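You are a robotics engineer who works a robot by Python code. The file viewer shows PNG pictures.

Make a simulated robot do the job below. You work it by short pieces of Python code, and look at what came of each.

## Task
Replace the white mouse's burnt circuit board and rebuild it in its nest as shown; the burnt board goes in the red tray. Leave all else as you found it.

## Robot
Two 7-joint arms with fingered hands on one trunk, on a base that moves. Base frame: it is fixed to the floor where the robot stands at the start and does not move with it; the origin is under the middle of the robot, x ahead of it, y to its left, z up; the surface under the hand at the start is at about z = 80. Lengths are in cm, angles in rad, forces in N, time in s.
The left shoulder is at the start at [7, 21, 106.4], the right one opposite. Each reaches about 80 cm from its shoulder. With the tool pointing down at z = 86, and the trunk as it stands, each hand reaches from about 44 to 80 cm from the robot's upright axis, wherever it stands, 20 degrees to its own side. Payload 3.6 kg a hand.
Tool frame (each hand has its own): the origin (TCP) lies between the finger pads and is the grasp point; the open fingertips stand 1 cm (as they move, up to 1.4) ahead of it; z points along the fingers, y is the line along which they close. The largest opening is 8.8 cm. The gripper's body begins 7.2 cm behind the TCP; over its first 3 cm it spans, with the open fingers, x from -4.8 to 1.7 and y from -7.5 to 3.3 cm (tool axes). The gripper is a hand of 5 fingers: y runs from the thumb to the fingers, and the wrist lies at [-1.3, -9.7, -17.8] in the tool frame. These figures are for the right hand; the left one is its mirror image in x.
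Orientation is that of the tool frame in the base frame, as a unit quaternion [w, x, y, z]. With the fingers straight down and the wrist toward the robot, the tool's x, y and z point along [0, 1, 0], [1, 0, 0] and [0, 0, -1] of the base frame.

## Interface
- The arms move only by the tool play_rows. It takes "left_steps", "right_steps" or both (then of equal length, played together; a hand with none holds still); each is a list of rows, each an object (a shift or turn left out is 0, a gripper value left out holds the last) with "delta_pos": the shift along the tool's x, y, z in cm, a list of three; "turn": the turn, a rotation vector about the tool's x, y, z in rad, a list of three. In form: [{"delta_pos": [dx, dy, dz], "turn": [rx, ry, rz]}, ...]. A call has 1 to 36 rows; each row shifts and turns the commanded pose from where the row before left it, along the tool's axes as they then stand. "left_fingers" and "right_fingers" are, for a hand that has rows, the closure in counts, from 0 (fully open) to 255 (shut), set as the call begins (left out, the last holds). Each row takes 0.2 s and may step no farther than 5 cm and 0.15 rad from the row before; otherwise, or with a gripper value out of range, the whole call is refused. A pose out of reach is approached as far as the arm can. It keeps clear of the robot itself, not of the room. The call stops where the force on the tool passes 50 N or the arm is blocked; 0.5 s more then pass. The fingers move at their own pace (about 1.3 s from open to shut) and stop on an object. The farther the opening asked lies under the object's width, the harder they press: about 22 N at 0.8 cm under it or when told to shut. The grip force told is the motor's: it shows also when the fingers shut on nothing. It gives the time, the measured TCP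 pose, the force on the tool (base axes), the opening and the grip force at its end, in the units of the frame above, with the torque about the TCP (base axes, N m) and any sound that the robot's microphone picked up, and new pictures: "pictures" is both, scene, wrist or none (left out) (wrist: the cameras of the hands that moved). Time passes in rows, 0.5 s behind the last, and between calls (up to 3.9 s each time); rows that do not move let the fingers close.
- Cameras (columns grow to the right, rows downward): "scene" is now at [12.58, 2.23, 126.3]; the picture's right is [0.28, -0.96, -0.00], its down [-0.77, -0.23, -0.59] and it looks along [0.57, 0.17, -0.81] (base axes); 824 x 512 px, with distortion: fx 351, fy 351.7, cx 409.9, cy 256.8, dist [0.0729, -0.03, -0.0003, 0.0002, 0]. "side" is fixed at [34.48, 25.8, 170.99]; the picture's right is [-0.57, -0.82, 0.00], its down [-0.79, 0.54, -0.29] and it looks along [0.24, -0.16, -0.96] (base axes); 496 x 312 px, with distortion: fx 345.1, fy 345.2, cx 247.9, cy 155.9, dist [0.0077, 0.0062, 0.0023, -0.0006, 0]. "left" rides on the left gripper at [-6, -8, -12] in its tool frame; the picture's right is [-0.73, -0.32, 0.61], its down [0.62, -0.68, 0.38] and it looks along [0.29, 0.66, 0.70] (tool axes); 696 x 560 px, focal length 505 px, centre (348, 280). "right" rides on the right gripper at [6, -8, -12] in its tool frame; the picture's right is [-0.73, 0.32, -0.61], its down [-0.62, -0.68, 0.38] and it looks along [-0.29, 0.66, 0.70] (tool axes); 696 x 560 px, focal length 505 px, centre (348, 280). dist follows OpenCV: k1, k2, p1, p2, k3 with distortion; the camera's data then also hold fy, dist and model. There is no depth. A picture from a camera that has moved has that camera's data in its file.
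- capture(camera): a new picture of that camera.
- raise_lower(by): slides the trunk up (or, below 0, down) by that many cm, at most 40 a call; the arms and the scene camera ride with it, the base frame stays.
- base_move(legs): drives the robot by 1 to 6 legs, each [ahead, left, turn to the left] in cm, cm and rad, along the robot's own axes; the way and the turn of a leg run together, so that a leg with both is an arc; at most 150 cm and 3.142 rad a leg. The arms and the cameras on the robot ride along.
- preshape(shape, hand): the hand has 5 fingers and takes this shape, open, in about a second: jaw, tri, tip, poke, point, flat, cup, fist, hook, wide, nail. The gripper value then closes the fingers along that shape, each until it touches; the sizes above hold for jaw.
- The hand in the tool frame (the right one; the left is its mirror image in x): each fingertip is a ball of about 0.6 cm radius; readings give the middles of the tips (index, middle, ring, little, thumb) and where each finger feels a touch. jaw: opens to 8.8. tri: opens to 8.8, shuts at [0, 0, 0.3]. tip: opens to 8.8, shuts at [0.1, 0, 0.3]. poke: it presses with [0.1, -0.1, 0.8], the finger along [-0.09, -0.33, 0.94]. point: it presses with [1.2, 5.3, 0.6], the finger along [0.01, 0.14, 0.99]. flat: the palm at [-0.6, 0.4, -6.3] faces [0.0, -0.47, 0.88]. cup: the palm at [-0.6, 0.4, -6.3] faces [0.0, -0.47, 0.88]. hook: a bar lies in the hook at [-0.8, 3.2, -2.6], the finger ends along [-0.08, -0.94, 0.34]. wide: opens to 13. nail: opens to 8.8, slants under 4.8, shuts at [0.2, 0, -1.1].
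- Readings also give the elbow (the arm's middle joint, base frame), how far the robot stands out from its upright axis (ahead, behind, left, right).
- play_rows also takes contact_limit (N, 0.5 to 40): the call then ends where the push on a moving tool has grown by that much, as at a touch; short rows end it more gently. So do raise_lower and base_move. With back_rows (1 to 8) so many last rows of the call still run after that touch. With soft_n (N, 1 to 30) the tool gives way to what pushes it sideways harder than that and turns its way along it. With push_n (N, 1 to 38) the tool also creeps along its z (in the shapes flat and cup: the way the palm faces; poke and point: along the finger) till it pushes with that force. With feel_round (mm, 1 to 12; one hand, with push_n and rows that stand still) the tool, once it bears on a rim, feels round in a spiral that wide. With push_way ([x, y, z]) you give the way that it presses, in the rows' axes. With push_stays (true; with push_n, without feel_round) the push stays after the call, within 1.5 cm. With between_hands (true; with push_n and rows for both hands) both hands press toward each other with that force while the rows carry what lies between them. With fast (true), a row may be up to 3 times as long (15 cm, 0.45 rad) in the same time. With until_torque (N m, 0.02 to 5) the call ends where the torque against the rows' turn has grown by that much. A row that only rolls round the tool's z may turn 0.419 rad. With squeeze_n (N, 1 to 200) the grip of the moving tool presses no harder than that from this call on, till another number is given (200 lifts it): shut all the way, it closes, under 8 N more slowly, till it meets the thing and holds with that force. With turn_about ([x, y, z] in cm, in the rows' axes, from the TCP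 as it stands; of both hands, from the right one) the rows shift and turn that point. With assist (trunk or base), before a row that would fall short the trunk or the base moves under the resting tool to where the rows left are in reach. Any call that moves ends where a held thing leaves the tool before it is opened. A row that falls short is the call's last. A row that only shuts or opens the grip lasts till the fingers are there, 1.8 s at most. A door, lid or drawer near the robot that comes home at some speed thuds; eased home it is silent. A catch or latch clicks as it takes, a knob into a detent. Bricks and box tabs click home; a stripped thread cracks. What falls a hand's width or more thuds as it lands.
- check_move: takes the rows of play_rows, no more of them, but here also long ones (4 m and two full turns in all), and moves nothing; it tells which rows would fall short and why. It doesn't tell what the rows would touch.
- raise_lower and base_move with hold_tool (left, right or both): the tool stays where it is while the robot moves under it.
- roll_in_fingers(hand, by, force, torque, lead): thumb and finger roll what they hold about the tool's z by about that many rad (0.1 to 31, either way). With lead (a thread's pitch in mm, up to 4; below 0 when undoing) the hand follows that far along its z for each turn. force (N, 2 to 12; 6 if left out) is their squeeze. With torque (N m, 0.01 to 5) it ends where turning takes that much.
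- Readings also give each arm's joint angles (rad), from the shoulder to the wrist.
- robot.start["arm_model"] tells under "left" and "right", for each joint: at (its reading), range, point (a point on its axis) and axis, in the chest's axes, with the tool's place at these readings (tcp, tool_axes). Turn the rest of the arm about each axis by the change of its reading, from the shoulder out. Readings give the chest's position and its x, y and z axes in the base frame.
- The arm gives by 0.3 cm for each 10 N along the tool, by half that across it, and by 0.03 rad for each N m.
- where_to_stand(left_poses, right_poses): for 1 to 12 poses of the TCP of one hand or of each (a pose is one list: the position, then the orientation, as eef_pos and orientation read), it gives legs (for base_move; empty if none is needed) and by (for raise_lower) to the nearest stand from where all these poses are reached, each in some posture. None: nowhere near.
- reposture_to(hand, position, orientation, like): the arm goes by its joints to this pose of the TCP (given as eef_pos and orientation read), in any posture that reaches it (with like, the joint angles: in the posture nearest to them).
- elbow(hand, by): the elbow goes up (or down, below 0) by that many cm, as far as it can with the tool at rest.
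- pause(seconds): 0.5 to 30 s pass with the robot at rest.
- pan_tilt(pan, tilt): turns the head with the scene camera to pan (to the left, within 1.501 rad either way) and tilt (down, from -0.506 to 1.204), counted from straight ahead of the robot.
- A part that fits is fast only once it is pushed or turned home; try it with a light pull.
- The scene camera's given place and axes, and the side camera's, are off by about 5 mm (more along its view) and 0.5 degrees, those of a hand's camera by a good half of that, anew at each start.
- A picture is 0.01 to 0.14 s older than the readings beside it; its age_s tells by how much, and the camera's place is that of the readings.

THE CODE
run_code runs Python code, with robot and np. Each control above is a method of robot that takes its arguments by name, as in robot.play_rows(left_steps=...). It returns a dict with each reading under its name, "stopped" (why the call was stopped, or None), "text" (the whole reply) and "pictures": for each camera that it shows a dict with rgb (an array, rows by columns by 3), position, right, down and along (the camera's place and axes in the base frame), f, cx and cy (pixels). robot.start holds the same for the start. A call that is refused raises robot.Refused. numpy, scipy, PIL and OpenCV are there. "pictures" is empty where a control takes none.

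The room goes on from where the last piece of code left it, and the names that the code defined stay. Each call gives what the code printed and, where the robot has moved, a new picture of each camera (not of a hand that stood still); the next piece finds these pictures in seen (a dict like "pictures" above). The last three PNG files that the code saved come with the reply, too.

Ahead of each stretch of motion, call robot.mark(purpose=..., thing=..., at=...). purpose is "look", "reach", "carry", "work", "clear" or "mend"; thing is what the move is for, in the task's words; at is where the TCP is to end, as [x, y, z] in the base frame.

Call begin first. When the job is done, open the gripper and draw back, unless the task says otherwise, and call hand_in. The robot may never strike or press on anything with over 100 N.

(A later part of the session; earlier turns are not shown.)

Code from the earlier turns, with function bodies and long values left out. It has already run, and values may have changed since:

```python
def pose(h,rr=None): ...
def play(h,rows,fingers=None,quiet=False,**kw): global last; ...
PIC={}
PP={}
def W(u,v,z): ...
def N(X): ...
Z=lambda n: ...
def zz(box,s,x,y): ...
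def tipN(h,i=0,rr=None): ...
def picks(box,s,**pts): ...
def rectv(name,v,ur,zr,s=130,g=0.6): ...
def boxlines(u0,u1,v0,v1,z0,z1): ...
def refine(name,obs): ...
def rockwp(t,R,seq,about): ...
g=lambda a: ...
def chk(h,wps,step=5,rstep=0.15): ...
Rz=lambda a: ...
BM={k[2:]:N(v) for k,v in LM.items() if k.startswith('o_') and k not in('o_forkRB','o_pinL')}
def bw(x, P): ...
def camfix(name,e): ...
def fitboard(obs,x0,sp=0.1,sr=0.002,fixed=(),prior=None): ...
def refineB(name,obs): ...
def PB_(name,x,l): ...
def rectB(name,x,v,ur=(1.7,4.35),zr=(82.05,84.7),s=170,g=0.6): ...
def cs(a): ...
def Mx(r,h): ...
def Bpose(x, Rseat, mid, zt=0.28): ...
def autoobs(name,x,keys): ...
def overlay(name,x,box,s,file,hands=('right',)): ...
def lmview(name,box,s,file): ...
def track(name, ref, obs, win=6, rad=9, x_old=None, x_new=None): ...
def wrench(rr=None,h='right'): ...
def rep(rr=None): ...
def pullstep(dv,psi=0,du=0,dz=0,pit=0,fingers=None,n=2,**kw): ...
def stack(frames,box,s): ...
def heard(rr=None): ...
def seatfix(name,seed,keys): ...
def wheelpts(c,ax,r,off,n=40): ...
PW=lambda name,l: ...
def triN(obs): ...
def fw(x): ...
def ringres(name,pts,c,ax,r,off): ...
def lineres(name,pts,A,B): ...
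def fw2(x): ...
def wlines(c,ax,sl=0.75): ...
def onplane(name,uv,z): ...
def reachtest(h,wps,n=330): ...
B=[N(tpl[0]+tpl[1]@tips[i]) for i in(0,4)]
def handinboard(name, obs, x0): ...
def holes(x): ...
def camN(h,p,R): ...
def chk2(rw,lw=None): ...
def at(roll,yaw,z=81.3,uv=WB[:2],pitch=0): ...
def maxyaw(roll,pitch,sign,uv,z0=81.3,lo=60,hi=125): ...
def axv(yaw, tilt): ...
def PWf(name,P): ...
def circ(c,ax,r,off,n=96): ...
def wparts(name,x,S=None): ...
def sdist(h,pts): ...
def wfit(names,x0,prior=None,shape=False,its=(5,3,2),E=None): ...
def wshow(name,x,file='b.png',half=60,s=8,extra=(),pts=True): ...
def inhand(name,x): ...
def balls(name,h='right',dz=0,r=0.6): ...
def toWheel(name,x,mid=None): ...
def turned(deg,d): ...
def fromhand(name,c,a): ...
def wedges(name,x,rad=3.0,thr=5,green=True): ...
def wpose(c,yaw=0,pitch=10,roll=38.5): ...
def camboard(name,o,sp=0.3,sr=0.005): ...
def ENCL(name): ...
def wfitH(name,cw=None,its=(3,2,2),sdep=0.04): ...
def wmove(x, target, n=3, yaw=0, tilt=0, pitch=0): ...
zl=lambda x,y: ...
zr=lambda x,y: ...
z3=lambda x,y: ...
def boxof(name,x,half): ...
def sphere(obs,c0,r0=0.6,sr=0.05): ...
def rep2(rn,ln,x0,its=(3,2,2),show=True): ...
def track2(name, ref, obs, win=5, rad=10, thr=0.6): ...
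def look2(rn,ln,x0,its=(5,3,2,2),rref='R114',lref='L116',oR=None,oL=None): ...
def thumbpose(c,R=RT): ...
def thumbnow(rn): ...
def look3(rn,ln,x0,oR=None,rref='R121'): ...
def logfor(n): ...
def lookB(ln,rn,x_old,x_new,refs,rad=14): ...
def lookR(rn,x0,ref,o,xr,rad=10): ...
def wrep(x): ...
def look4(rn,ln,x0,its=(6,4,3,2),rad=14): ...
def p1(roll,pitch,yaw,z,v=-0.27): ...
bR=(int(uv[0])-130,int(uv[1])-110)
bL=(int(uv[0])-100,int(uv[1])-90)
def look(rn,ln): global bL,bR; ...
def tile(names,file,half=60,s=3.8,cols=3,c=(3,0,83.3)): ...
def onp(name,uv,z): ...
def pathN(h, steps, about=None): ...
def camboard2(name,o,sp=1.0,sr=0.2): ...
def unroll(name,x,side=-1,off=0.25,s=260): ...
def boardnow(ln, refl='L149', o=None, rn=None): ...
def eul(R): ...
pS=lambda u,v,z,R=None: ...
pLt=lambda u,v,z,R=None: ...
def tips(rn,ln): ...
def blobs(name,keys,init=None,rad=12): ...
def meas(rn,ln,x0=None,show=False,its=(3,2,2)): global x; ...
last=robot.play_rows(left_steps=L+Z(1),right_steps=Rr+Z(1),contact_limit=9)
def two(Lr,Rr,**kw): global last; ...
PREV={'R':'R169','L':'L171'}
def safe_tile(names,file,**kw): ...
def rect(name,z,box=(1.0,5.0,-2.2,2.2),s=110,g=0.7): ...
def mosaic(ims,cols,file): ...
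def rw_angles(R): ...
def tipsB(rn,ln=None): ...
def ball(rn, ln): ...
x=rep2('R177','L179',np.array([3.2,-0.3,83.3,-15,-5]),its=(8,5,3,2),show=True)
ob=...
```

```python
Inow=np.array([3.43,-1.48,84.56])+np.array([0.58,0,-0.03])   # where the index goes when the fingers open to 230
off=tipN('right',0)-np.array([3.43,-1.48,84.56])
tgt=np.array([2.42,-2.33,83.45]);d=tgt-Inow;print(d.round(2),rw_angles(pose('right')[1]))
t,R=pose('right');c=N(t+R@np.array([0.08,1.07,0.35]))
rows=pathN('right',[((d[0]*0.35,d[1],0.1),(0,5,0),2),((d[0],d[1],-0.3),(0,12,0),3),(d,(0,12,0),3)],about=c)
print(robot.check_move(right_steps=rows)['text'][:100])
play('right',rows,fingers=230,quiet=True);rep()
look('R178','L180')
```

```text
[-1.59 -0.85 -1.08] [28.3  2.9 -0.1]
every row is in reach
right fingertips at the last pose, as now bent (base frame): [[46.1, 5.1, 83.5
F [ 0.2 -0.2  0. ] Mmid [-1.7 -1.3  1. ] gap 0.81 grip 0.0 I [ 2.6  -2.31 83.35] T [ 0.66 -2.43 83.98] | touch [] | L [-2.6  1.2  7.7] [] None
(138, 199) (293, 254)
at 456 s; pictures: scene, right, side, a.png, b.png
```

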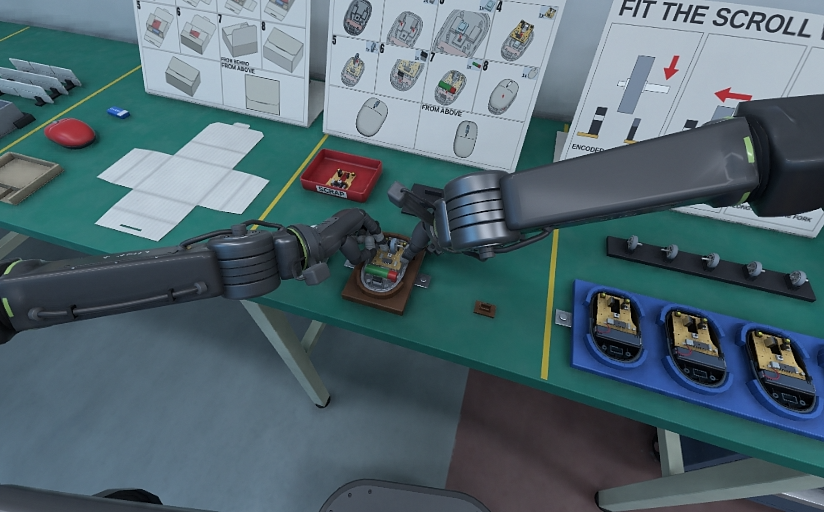

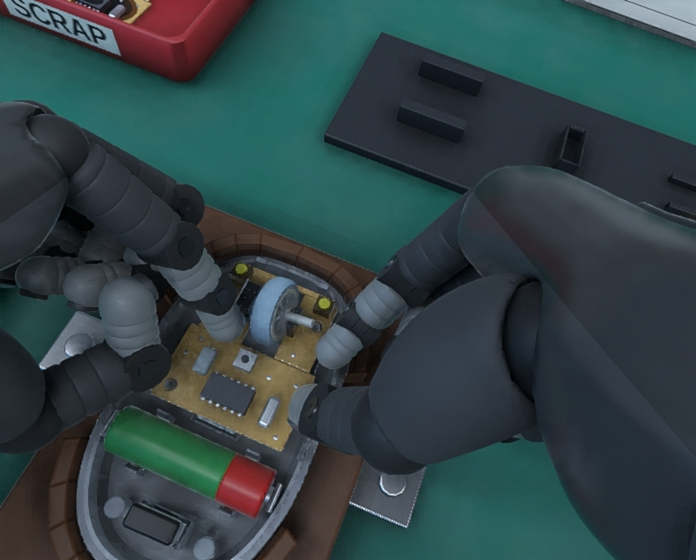

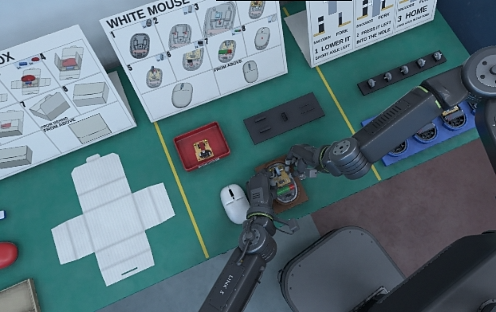

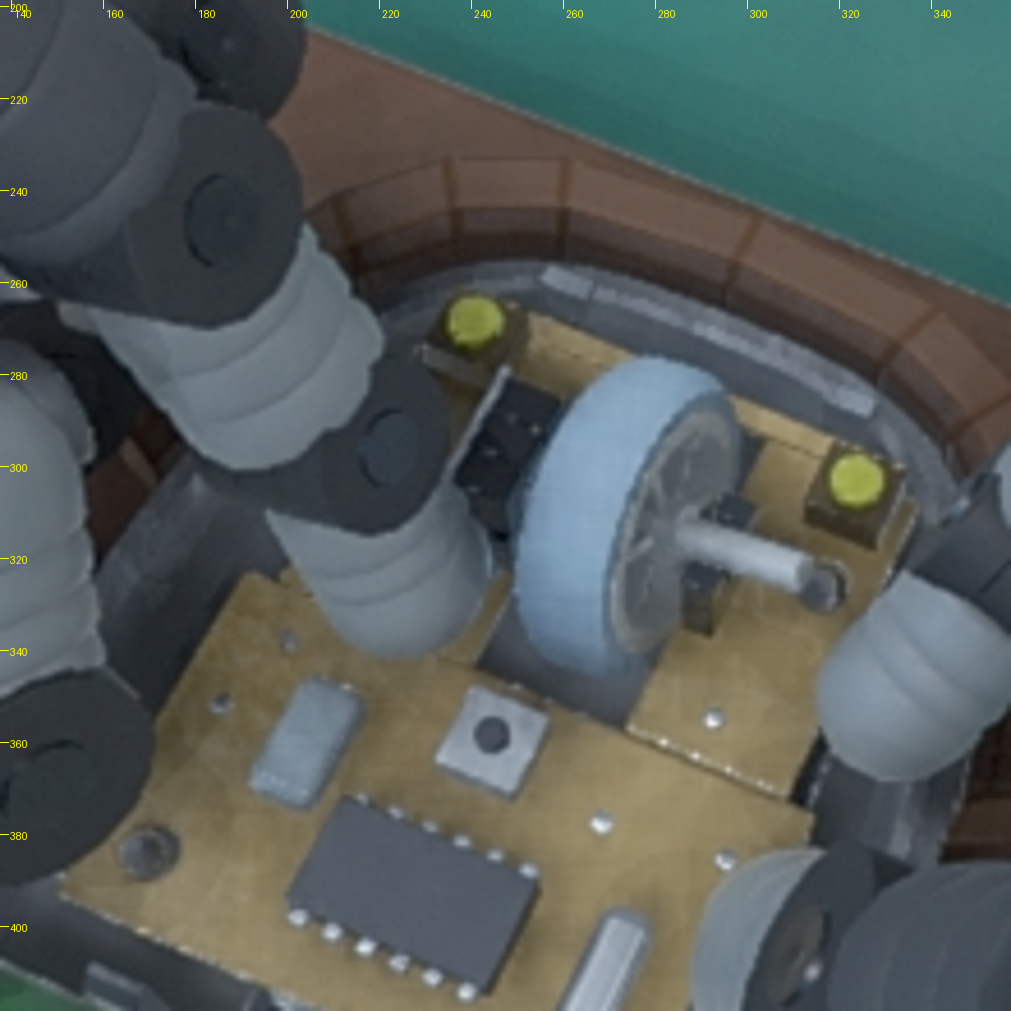

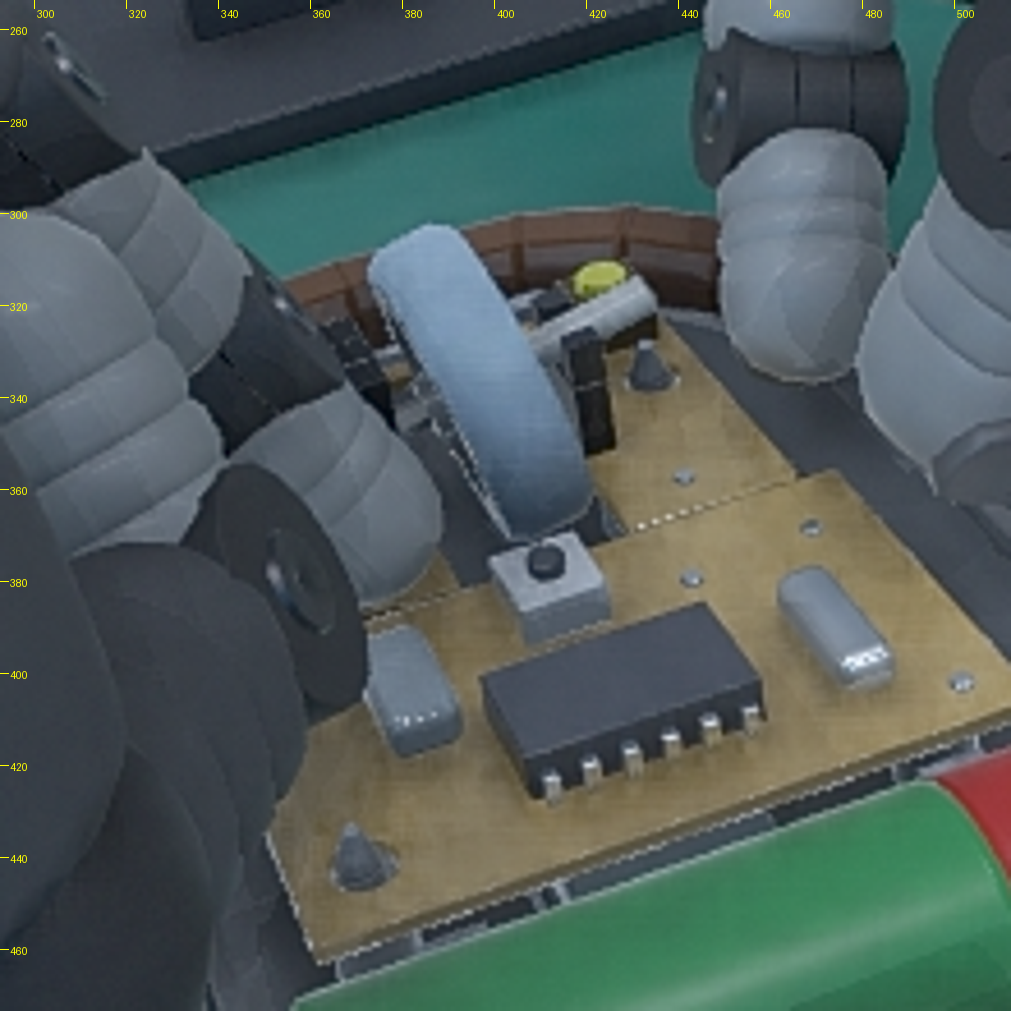

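```python
camboard('R178',picks(bR,4.6,dpi=(491,734),l2=(289,640),l3=(220,703),hL=(149,852),swL=(475,321),swR=(856,480),s1=(713,719),s2=(601,823),s4=(725,860)))
camboard('L180',picks(bL,4.6,dpi=(546,560),s1=(684,477),s2=(692,578),s3=(962,682),s4=(812,527),hL=(364,866),icRR=(762,679),swR=(600,277)))
PREV['R']='R178';PREV['L']='L180'
x=rep2('R178','L180',np.array([3.05,-0.21,83.2,0,-12]),its=(5,3,2),show=False);wrep(x)
ob={'R178':[zz(bR,4.6,*p) for p in [(817,692),(826,735),(853,768),(893,781),(930,773),(832,645)]],
    'L180':[zz(bL,4.6,*p) for p in [(721,300),(730,340),(760,372),(805,382),(850,368)]]}
sp=sphere(ob,(2.4,-2.3,83.45),0.57,0.01);print(ball('R178','L180').round(2),tipsB('R178')[0].round(2))
# the index's centre in the right camera's own frame (fixed while the fingers stay)
def incam(name,P): Rc,pos=camfix(name,PP[name]);return Rc@(W(*P)-pos)
def fromcam(name,q): Rc,pos=camfix(name,PP[name]);return N(pos+Rc.T@q)
QI=incam('R178',sp[:3]);print(QI,fromcam('R178',QI))
```

```text
R178 [ 0.04  0.03 -0.08] [-0.15  0.17  0.66] {'dpi': [0.1, -0.1], 'l2': [-0.1, 0.0], 'l3': [-0.2, 0.3], 'hL': [0.4, -0.2], 'swL': [-0.3, -0.0], 'swR': [0.3, 0.1], 's1': [0.0, 0.1], 's2': [-0.1, -0.4], 's4': [-0.0, 0.2]}
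L180 [ 0.06  0.2  -0.07] [ 0.19 -0.05  0.67] {'dpi': [-0.2, 0.2], 's1': [0.0, -0.1], 's2': [-0.1, -0.1], 's3': [0.1, -0.1], 's4': [0.2, -0.1], 'hL': [0.1, -0.1], 'icRR': [-0.1, 0.6], 'swR': [-0.0, 0.1]}
wheel [  3.05  -0.21  83.19   0.12 -12.35] sd [0.   0.   0.   0.17 0.18] rms px 0.46 {'R178': {'t': 65, 'l': 31, 's': 0}, 'L180': {'t': 69, 'l': 49, 's': 12}}
 tip-hole [ 0.02 -0.02 -0.27] at fork [ 3.05 -0.85 83.33] inhand (array([2.12, 1.5 , 1.51]), array([0.77, 0.06, 0.64]))
  tip [ 3.05  0.5  83.03] end [ 3.05 -1.54 83.48] at fork [ 3.05 -0.85 83.33]
[ 2.54 -2.47 83.4   0.57] [-0.01 -0.01  0.01  0.01  0.    0.   -0.01  0.01  0.01 -0.01 -0.02  0.  ]
[ 2.38 -2.36 83.44] [ 2.44 -2.47 83.36]
[-0.48  2.21 16.01] [ 2.54 -2.47 83.4 ]
at 456 s; pictures: none, as the robot has not moved
```

```python
def step(d,n=3,left=None,**kw):
    rows=pathN('right',[(d,(0,0,0),n)]) if np.ndim(d)==1 else pathN('right',[(a,(0,0,0),n) for a in d])
    if left is None: play('right',rows,quiet=True,**kw);rep()
    else: two(left,rows,**kw)
def auto(rn,ln,x0=None,its=(4,3,2)):
    global x,B
    look(rn,ln)
    for n in (rn,ln):
        keys=['l2','l3','s1','s2','s4','dpi'] if n[0]=='R' else ['s1','s2','s3','s4','dpi']
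        o=blobs(n,keys,PREV[n[0]])
        # the yellow switch tops, by colour
        a=PIC[n]['rgb'].astype(float);yl=np.clip((a[...,0]+a[...,1])/2-a[...,2]*1.9,0,None)*(a[...,1]>a[...,0]*0.98)
        camboard_q(n,o)
        for k in (['swL','swR'] if n[0]=='R' else ['swR']):
            g=PWf(n,[BM[k]])[0];i0,j0=int(g[1])-11,int(g[0])-11;sub=(yl[i0:i0+23,j0:j0+23]>8)
            need=95 if n[0]=='R' else 62
            if sub.sum()>need*0.85 and n[0]=='R':
                yy,xx=np.nonzero(sub);o[k]=np.array([xx.mean()+j0,yy.mean()+i0])
        camboard(n,o);PREV[n[0]]=n
    x=rep2(rn,ln,x if x0 is None else x0,its=its,show=False);wrep(x)
    B=fromcam(rn,QI);print('ball',B.round(2))
import io,contextlib
def camboard_q(n,o):
    with contextlib.redirect_stdout(io.StringIO()): camboard(n,o)
step([(0.45,0.1,0.5),(0.51,0.35,0.57)],2)
auto('R179','L181')
```

```text
F [ 0.4 -0.6  1. ] Mmid [1.9 0.3 1. ] gap 0.81 grip 0.1 I [ 3.02 -1.88 84.04] T [ 1.07 -2.   84.67] | touch [] | L [ 0.6 -0.3  6.3] [] None
(144, 225) (296, 253)
R179 [ 0.11 -0.04  0.05] [ 0.15 -0.01  0.56] {'l2': [0.2, -0.1], 'l3': [-0.2, 0.3], 's1': [-0.1, 0.0], 's2': [-0.0, 0.1], 'dpi': [0.1, -0.5]}
L181 [ 0.09 -0.05 -0.08] [ 0.54 -0.08 -0.1 ] {'s1': [-0.0, 0.0], 's2': [-0.0, 0.4], 's3': [0.0, -0.1], 's4': [0.0, -0.0], 'dpi': [-0.0, -0.2]}
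wheel [  3.04  -0.21  83.24   0.14 -11.56] sd [0.   0.   0.   0.17 0.17] rms px 0.48 {'R179': {'t': 66, 'l': 33, 's': 0}, 'L181': {'t': 69, 'l': 50, 's': 9}}
 tip-hole [ 0.01 -0.02 -0.21] at fork [ 3.05 -0.85 83.37] inhand (array([1.48, 1.07, 2.01]), array([0.78, 0.06, 0.63]))
  tip [ 3.04  0.51 83.09] end [ 3.05 -1.54 83.51] at fork [ 3.05 -0.85 83.37]
ball [ 3.12 -2.12 84.06]
at 457 s; pictures: scene, right, side, a.png, b.png
```

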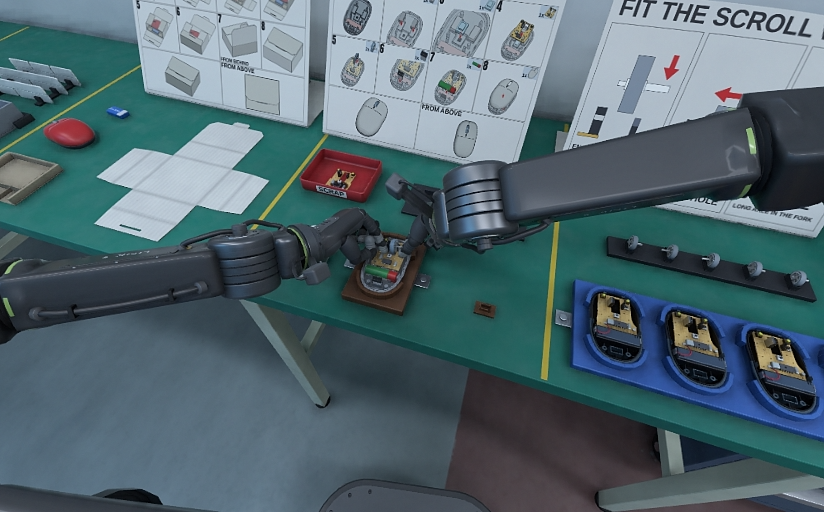

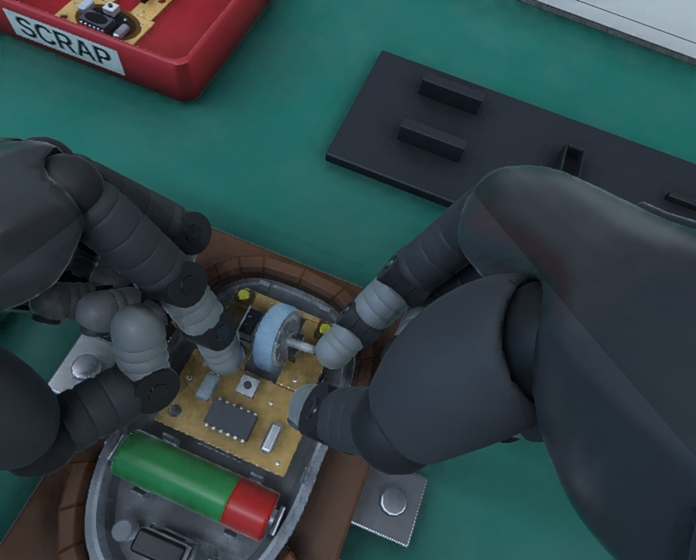

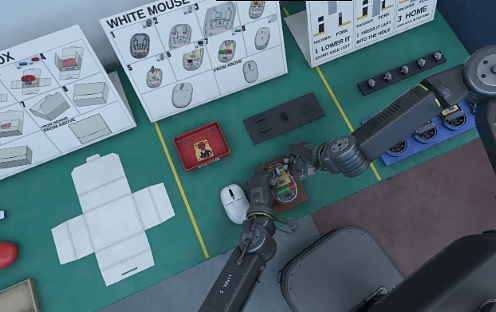

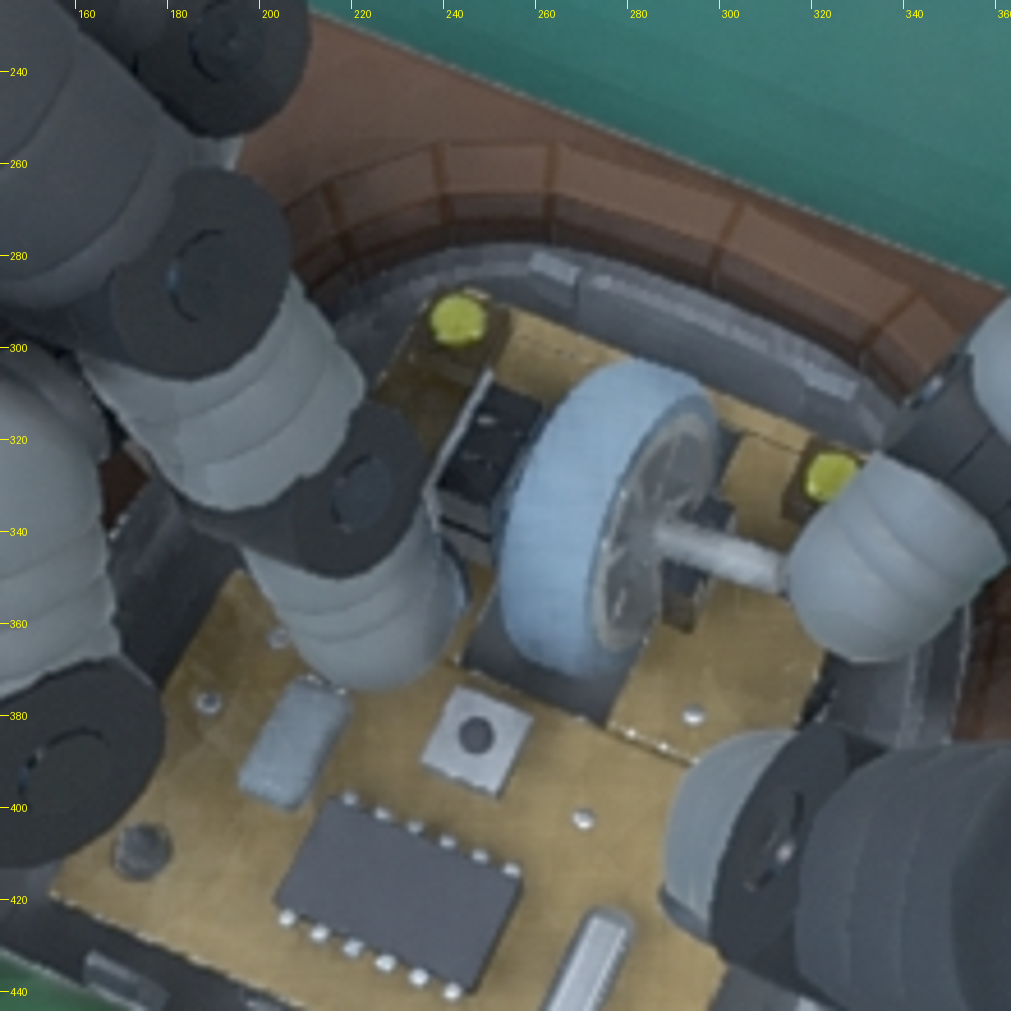

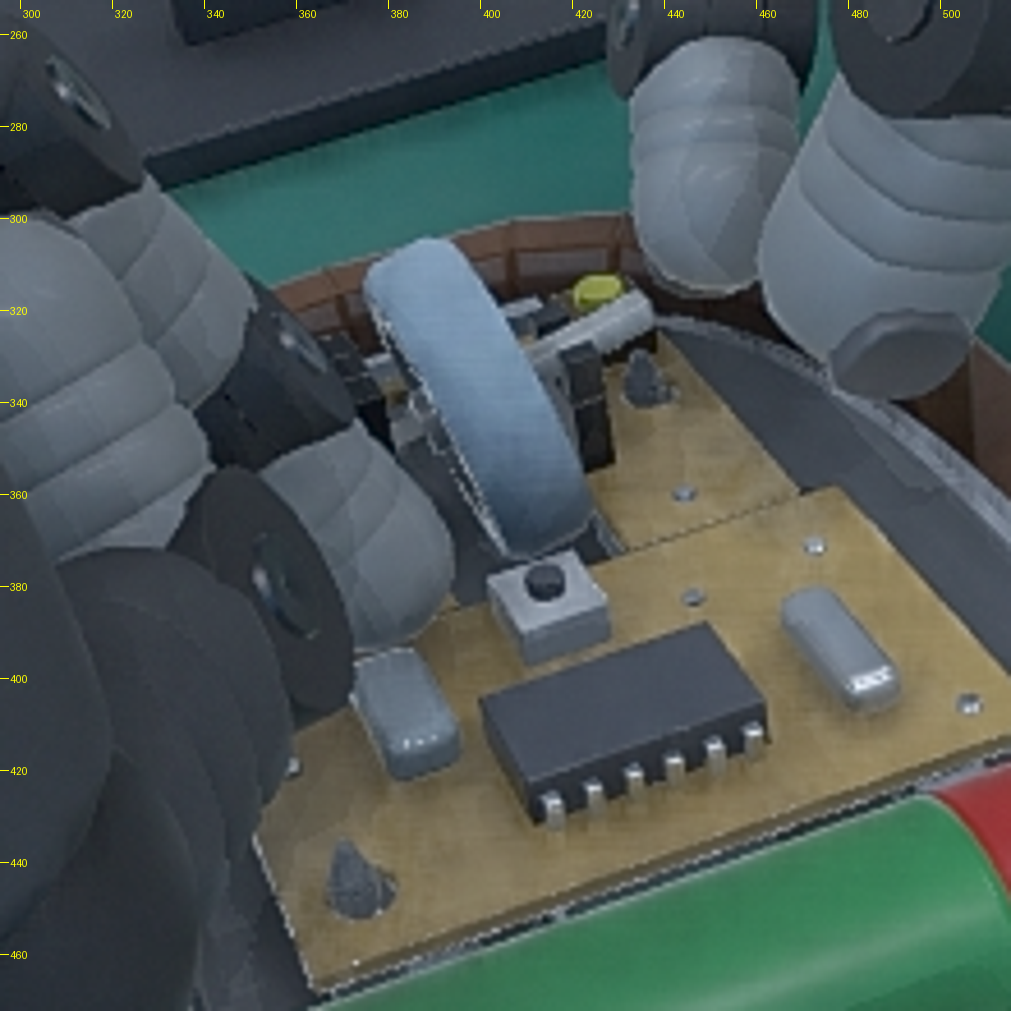

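```python
step([(-0.06,0.13,-0.17),(-0.06,0.14,-0.27)],3)
auto('R180','L182',np.array([3.04,-0.21,83.28,0,-5]),its=(6,4,3,2))
```

```text
F [-0.5 -1.3  0.5] Mmid [ 1.1  0.1 -4.2] gap 0.84 grip 0.0 I [ 3.   -1.8  83.97] T [ 0.98 -1.94 84.41] | touch [(0, [-0.05, 0.4, -0.38])] | L [-0.3 -0.4  6.5] [] None
(149, 223) (295, 253)
R180 [0.02 0.   0.08] [ 0.22 -0.36  0.08] {'l2': [0.3, -0.0], 'l3': [-0.2, 0.9], 's1': [0.2, -0.1], 's2': [0.2, -0.4], 's4': [-0.9, 3.1], 'dpi': [-0.0, -0.4]}
L182 [ 0.05 -0.12 -0.05] [ 0.81 -0.3  -0.17] {'s1': [0.0, 0.1], 's2': [-0.1, 0.4], 's3': [0.0, -0.1], 's4': [0.1, -0.0], 'dpi': [-0.0, -0.3]}
wheel [  3.03  -0.21  83.23   0.   -11.47] sd [0.   0.   0.01 0.17 0.16] rms px 0.44 {'R180': {'t': 69, 'l': 26, 's': 0}, 'L182': {'t': 68, 'l': 47, 's': 13}}
 tip-hole [-0.   -0.02 -0.21] at fork [ 3.03 -0.85 83.36] inhand (array([1.52, 1.03, 1.61]), array([0.78, 0.05, 0.63]))
  tip [ 3.03  0.51 83.09] end [ 3.03 -1.54 83.5 ] at fork [ 3.03 -0.85 83.36]
ball [ 3.04 -1.98 83.69]
at 459 s; pictures: scene, right, side, a.png, b.png
```

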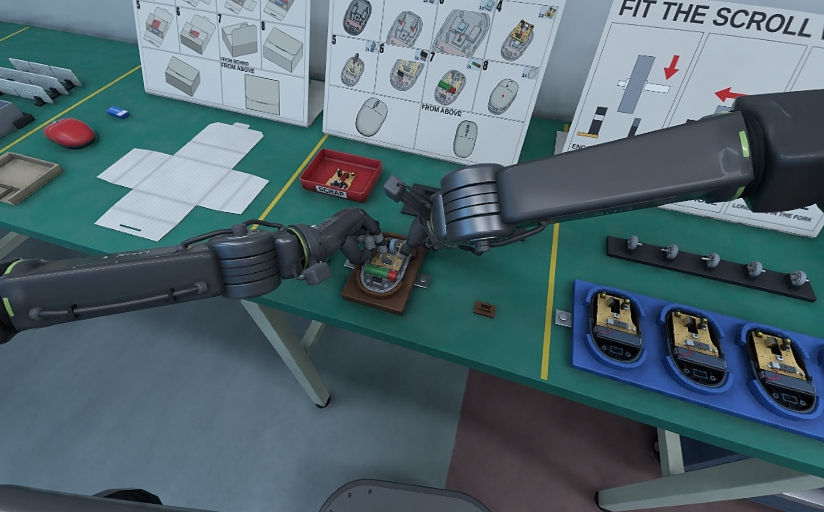

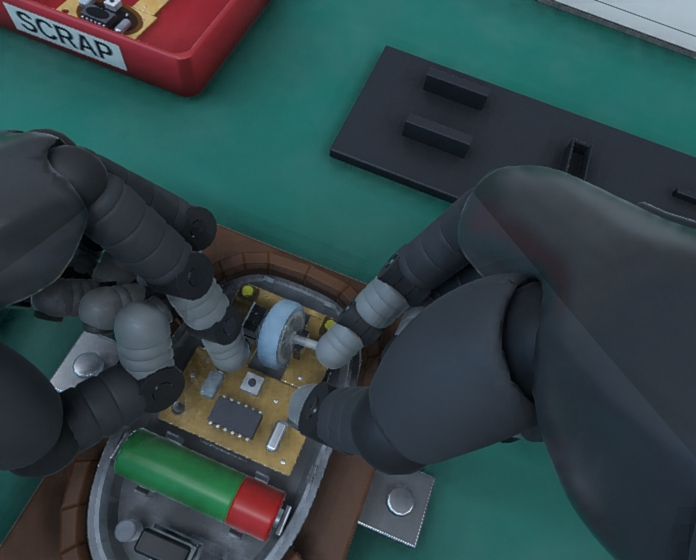

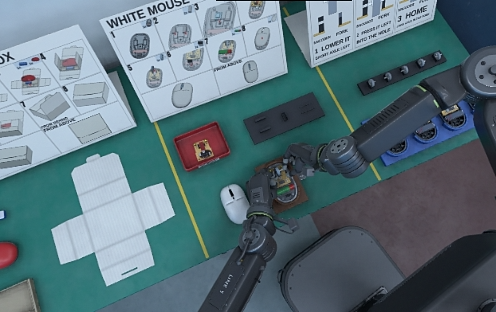

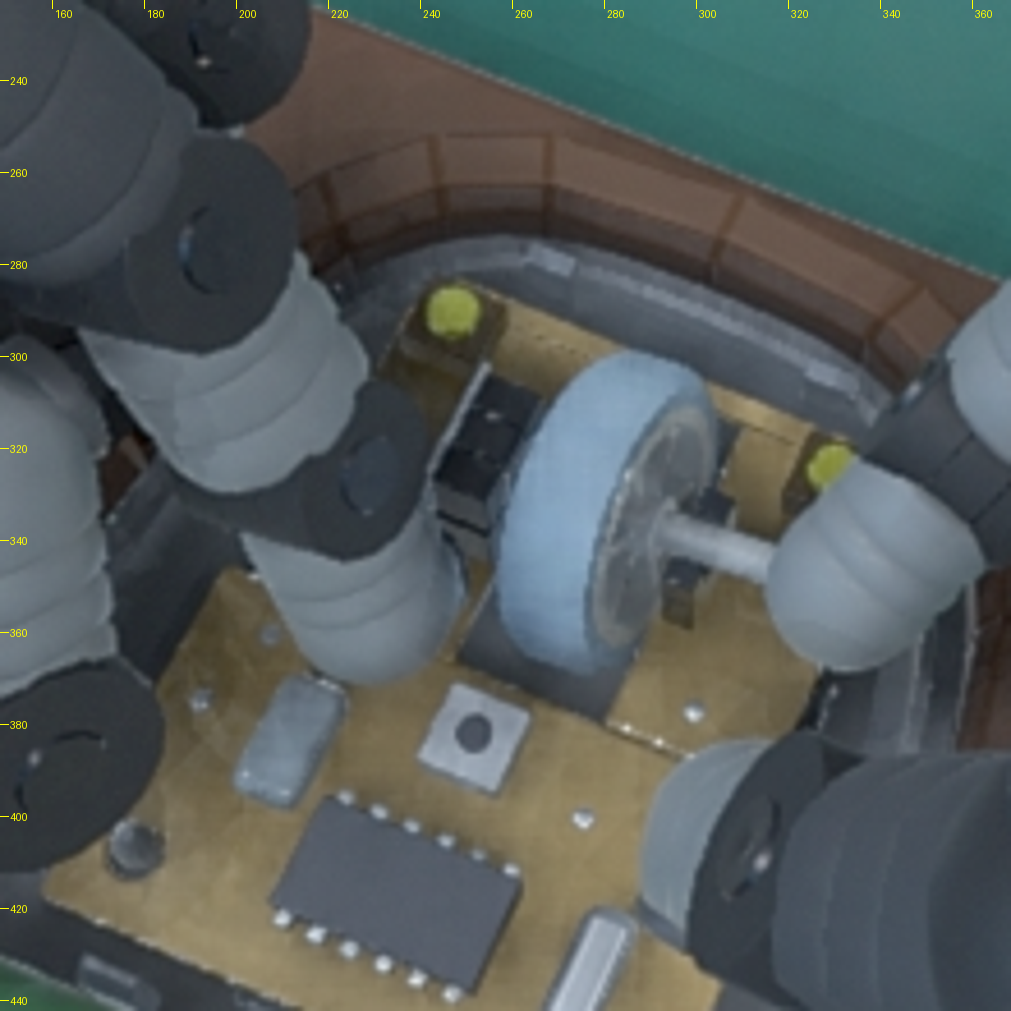

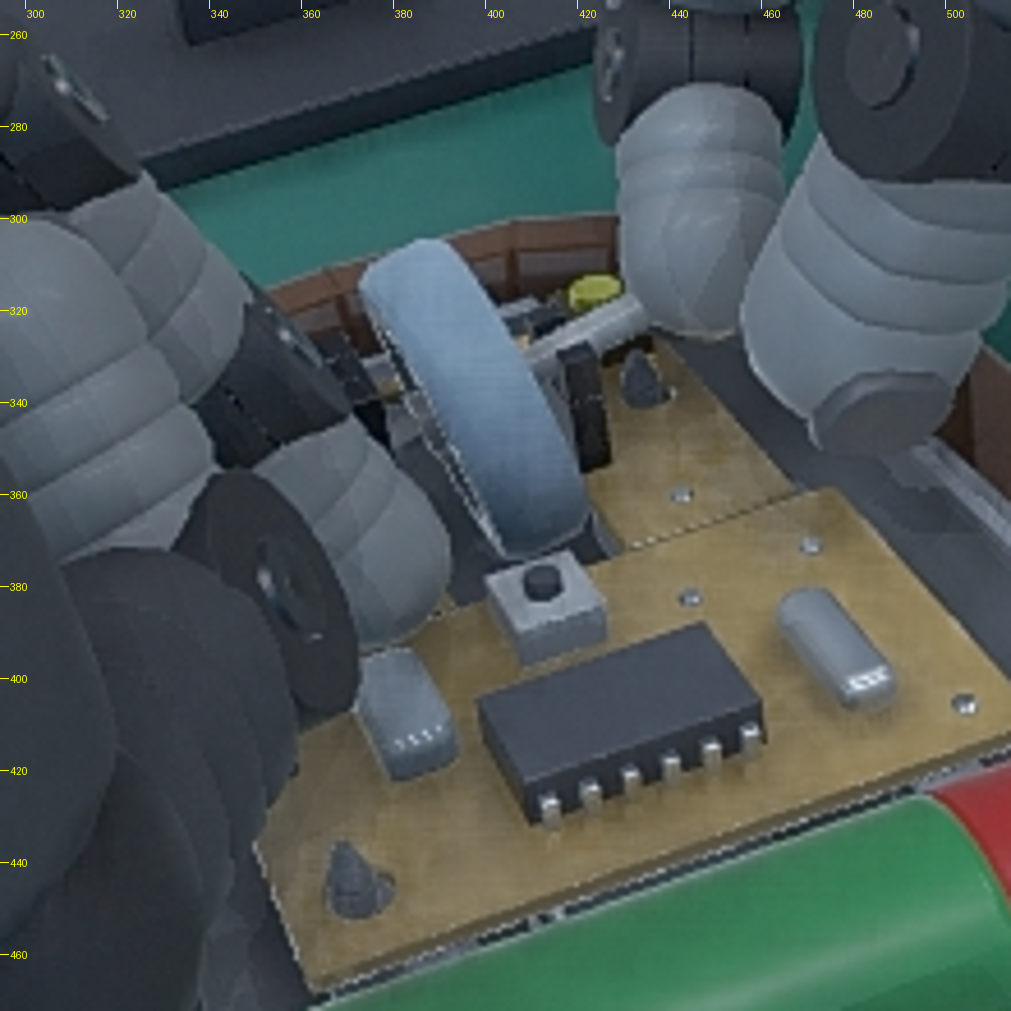

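```python
step([(0,0.02,0.25),(0,0.11,0.24),(0,0.11,0.05)],2)
auto('R181','L183',np.array([3.04,-0.21,83.28,0,-5]),its=(6,4,3,2))
```

```text
F [ 0.  -1.3  0.8] Mmid [ 1.  -5.  -4.1] gap 0.96 grip 0.0 I [ 3.06 -1.75 83.91] T [ 1.04 -1.89 84.35] | touch [(0, [0.06, 0.32, -0.41])] | L [1.4 0.8 6.5] [] None
(149, 224) (295, 254)
R181 [ 0.02  0.06 -0.  ] [-0.27 -0.08  0.65] {'l2': [0.5, 0.0], 'l3': [0.0, 0.4], 's1': [-0.1, 0.6], 's2': [-0.1, 0.0], 'dpi': [0.0, -0.4], 'swL': [-0.2, -0.7]}
L183 [ 0.01 -0.1  -0.01] [ 0.76 -0.45 -0.05] {'s1': [-0.2, 0.2], 's2': [0.3, 0.4], 's3': [-0.1, -0.1], 's4': [0.5, -0.2], 'dpi': [-0.2, -0.2]}
wheel [  3.03  -0.2   83.23  -1.32 -10.72] sd [0.   0.   0.01 0.18 0.19] rms px 0.52 {'R181': {'t': 70, 'l': 28, 's': 0}, 'L183': {'t': 63, 'l': 45, 's': 7}}
 tip-hole [ 0.01 -0.01 -0.2 ] at fork [ 3.02 -0.85 83.35] inhand (array([1.37, 1.07, 1.75]), array([0.79, 0.07, 0.61]))
  tip [ 3.05  0.51 83.1 ] end [ 3.   -1.54 83.48] at fork [ 3.02 -0.85 83.35]
ball [ 3.06 -1.9  83.88]
at 461 s; pictures: scene, side, a.png, b.png
```

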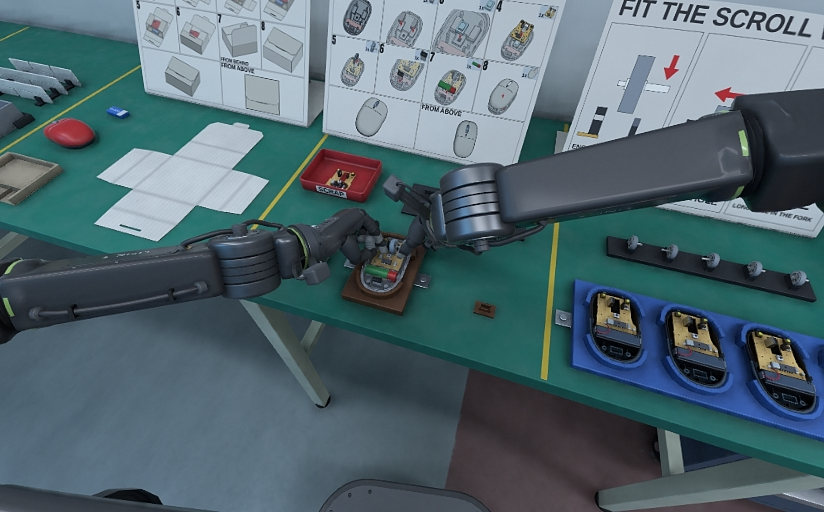

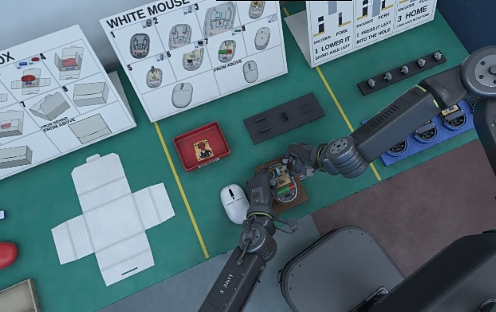

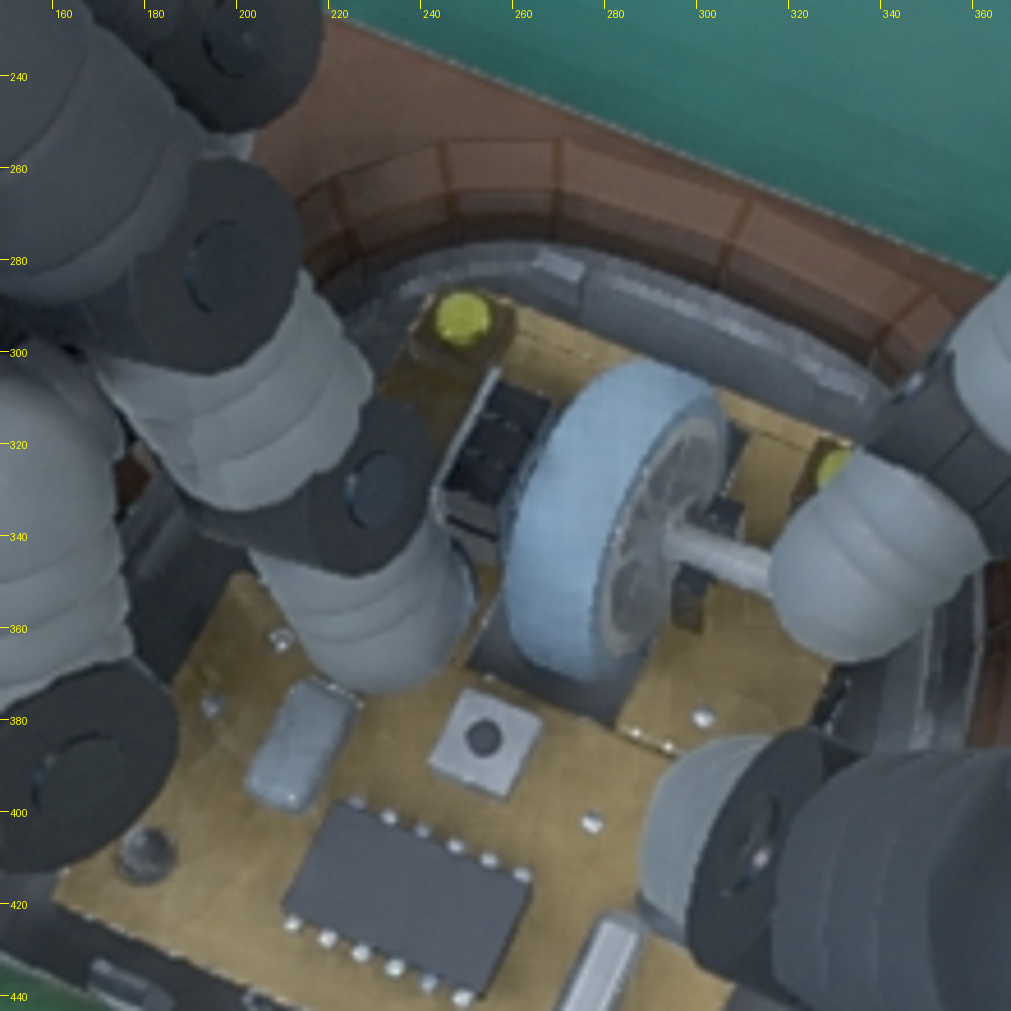

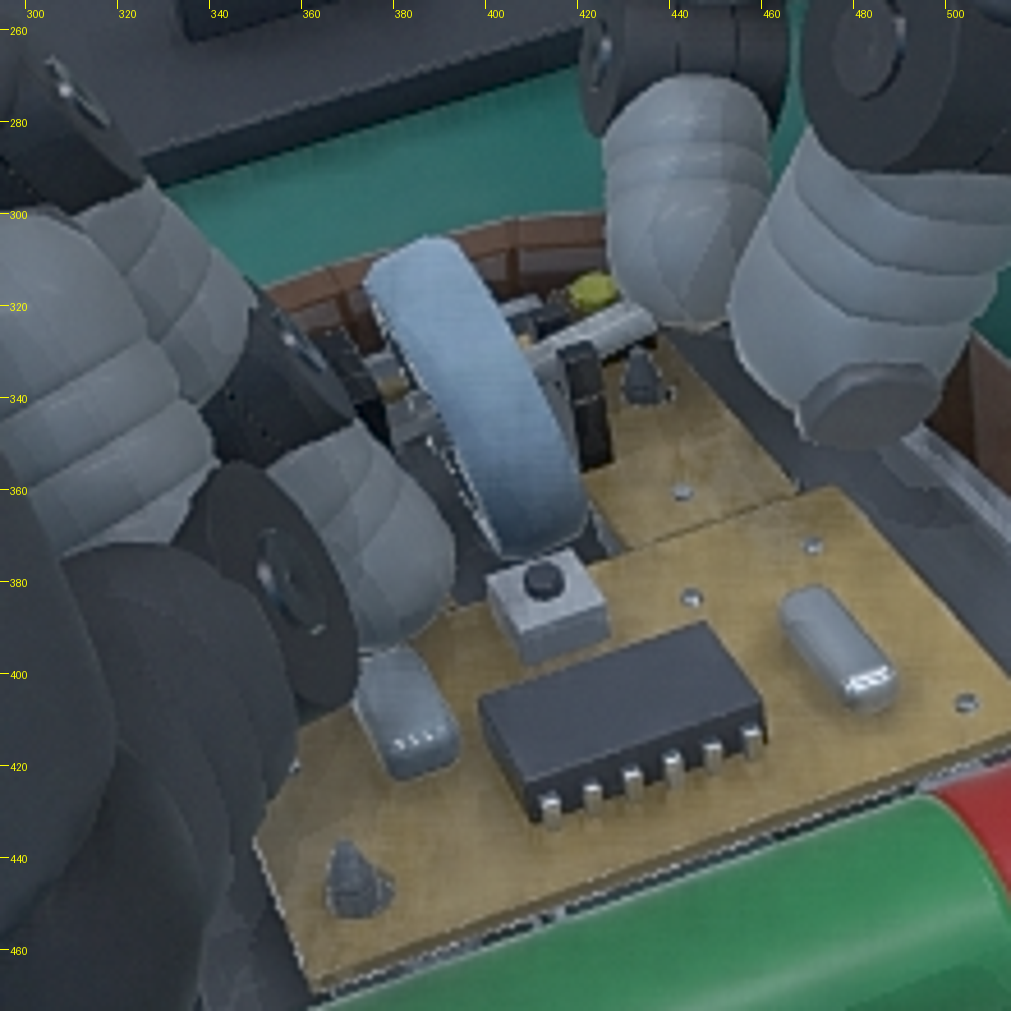

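```python
step((-0.05,0.04,-0.1),3)
auto('R182','L184',np.array([3.04,-0.21,83.28,0,-5]),its=(6,4,3,2))
```

```text
F [-0.2 -2.8  2.2] Mmid [-2.3 -3.8 -4.4] gap 0.61 grip 0.0 I [ 2.86 -1.95 83.63] T [ 0.9  -2.01 84.18] | touch [(0, [0.06, 0.48, -0.28])] | L [0.1 1.4 6. ] [] None
(148, 222) (296, 253)
R182 [0.   0.08 0.06] [ 0.24 -0.19  0.18] {'l2': [0.5, -0.2], 'l3': [-0.2, 0.3], 's1': [-0.1, 0.0], 's2': [0.1, 0.0], 'dpi': [-0.1, -0.2]}
L184 [ 0.13 -0.08 -0.07] [ 0.64 -0.09 -0.25] {'s1': [-0.0, 0.1], 's2': [-0.0, 0.4], 's3': [0.0, -0.1], 's4': [-0.0, -0.0], 'dpi': [-0.0, -0.3]}
wheel [ 3.   -0.21 83.26 -2.52 -8.43] sd [0.   0.   0.01 0.17 0.16] rms px 0.43 {'R182': {'t': 69, 'l': 26, 's': 0}, 'L184': {'t': 60, 'l': 42, 's': 8}}
 tip-hole [-0.01 -0.01 -0.14] at fork [ 2.97 -0.85 83.36] inhand (array([1.59, 1.08, 1.53]), array([0.81, 0.08, 0.58]))
  tip [ 3.03  0.51 83.16] end [ 2.94 -1.55 83.46] at fork [ 2.97 -0.85 83.36]
ball [ 2.94 -2.   83.63]
at 462 s; pictures: scene, right, side, a.png, b.png
```

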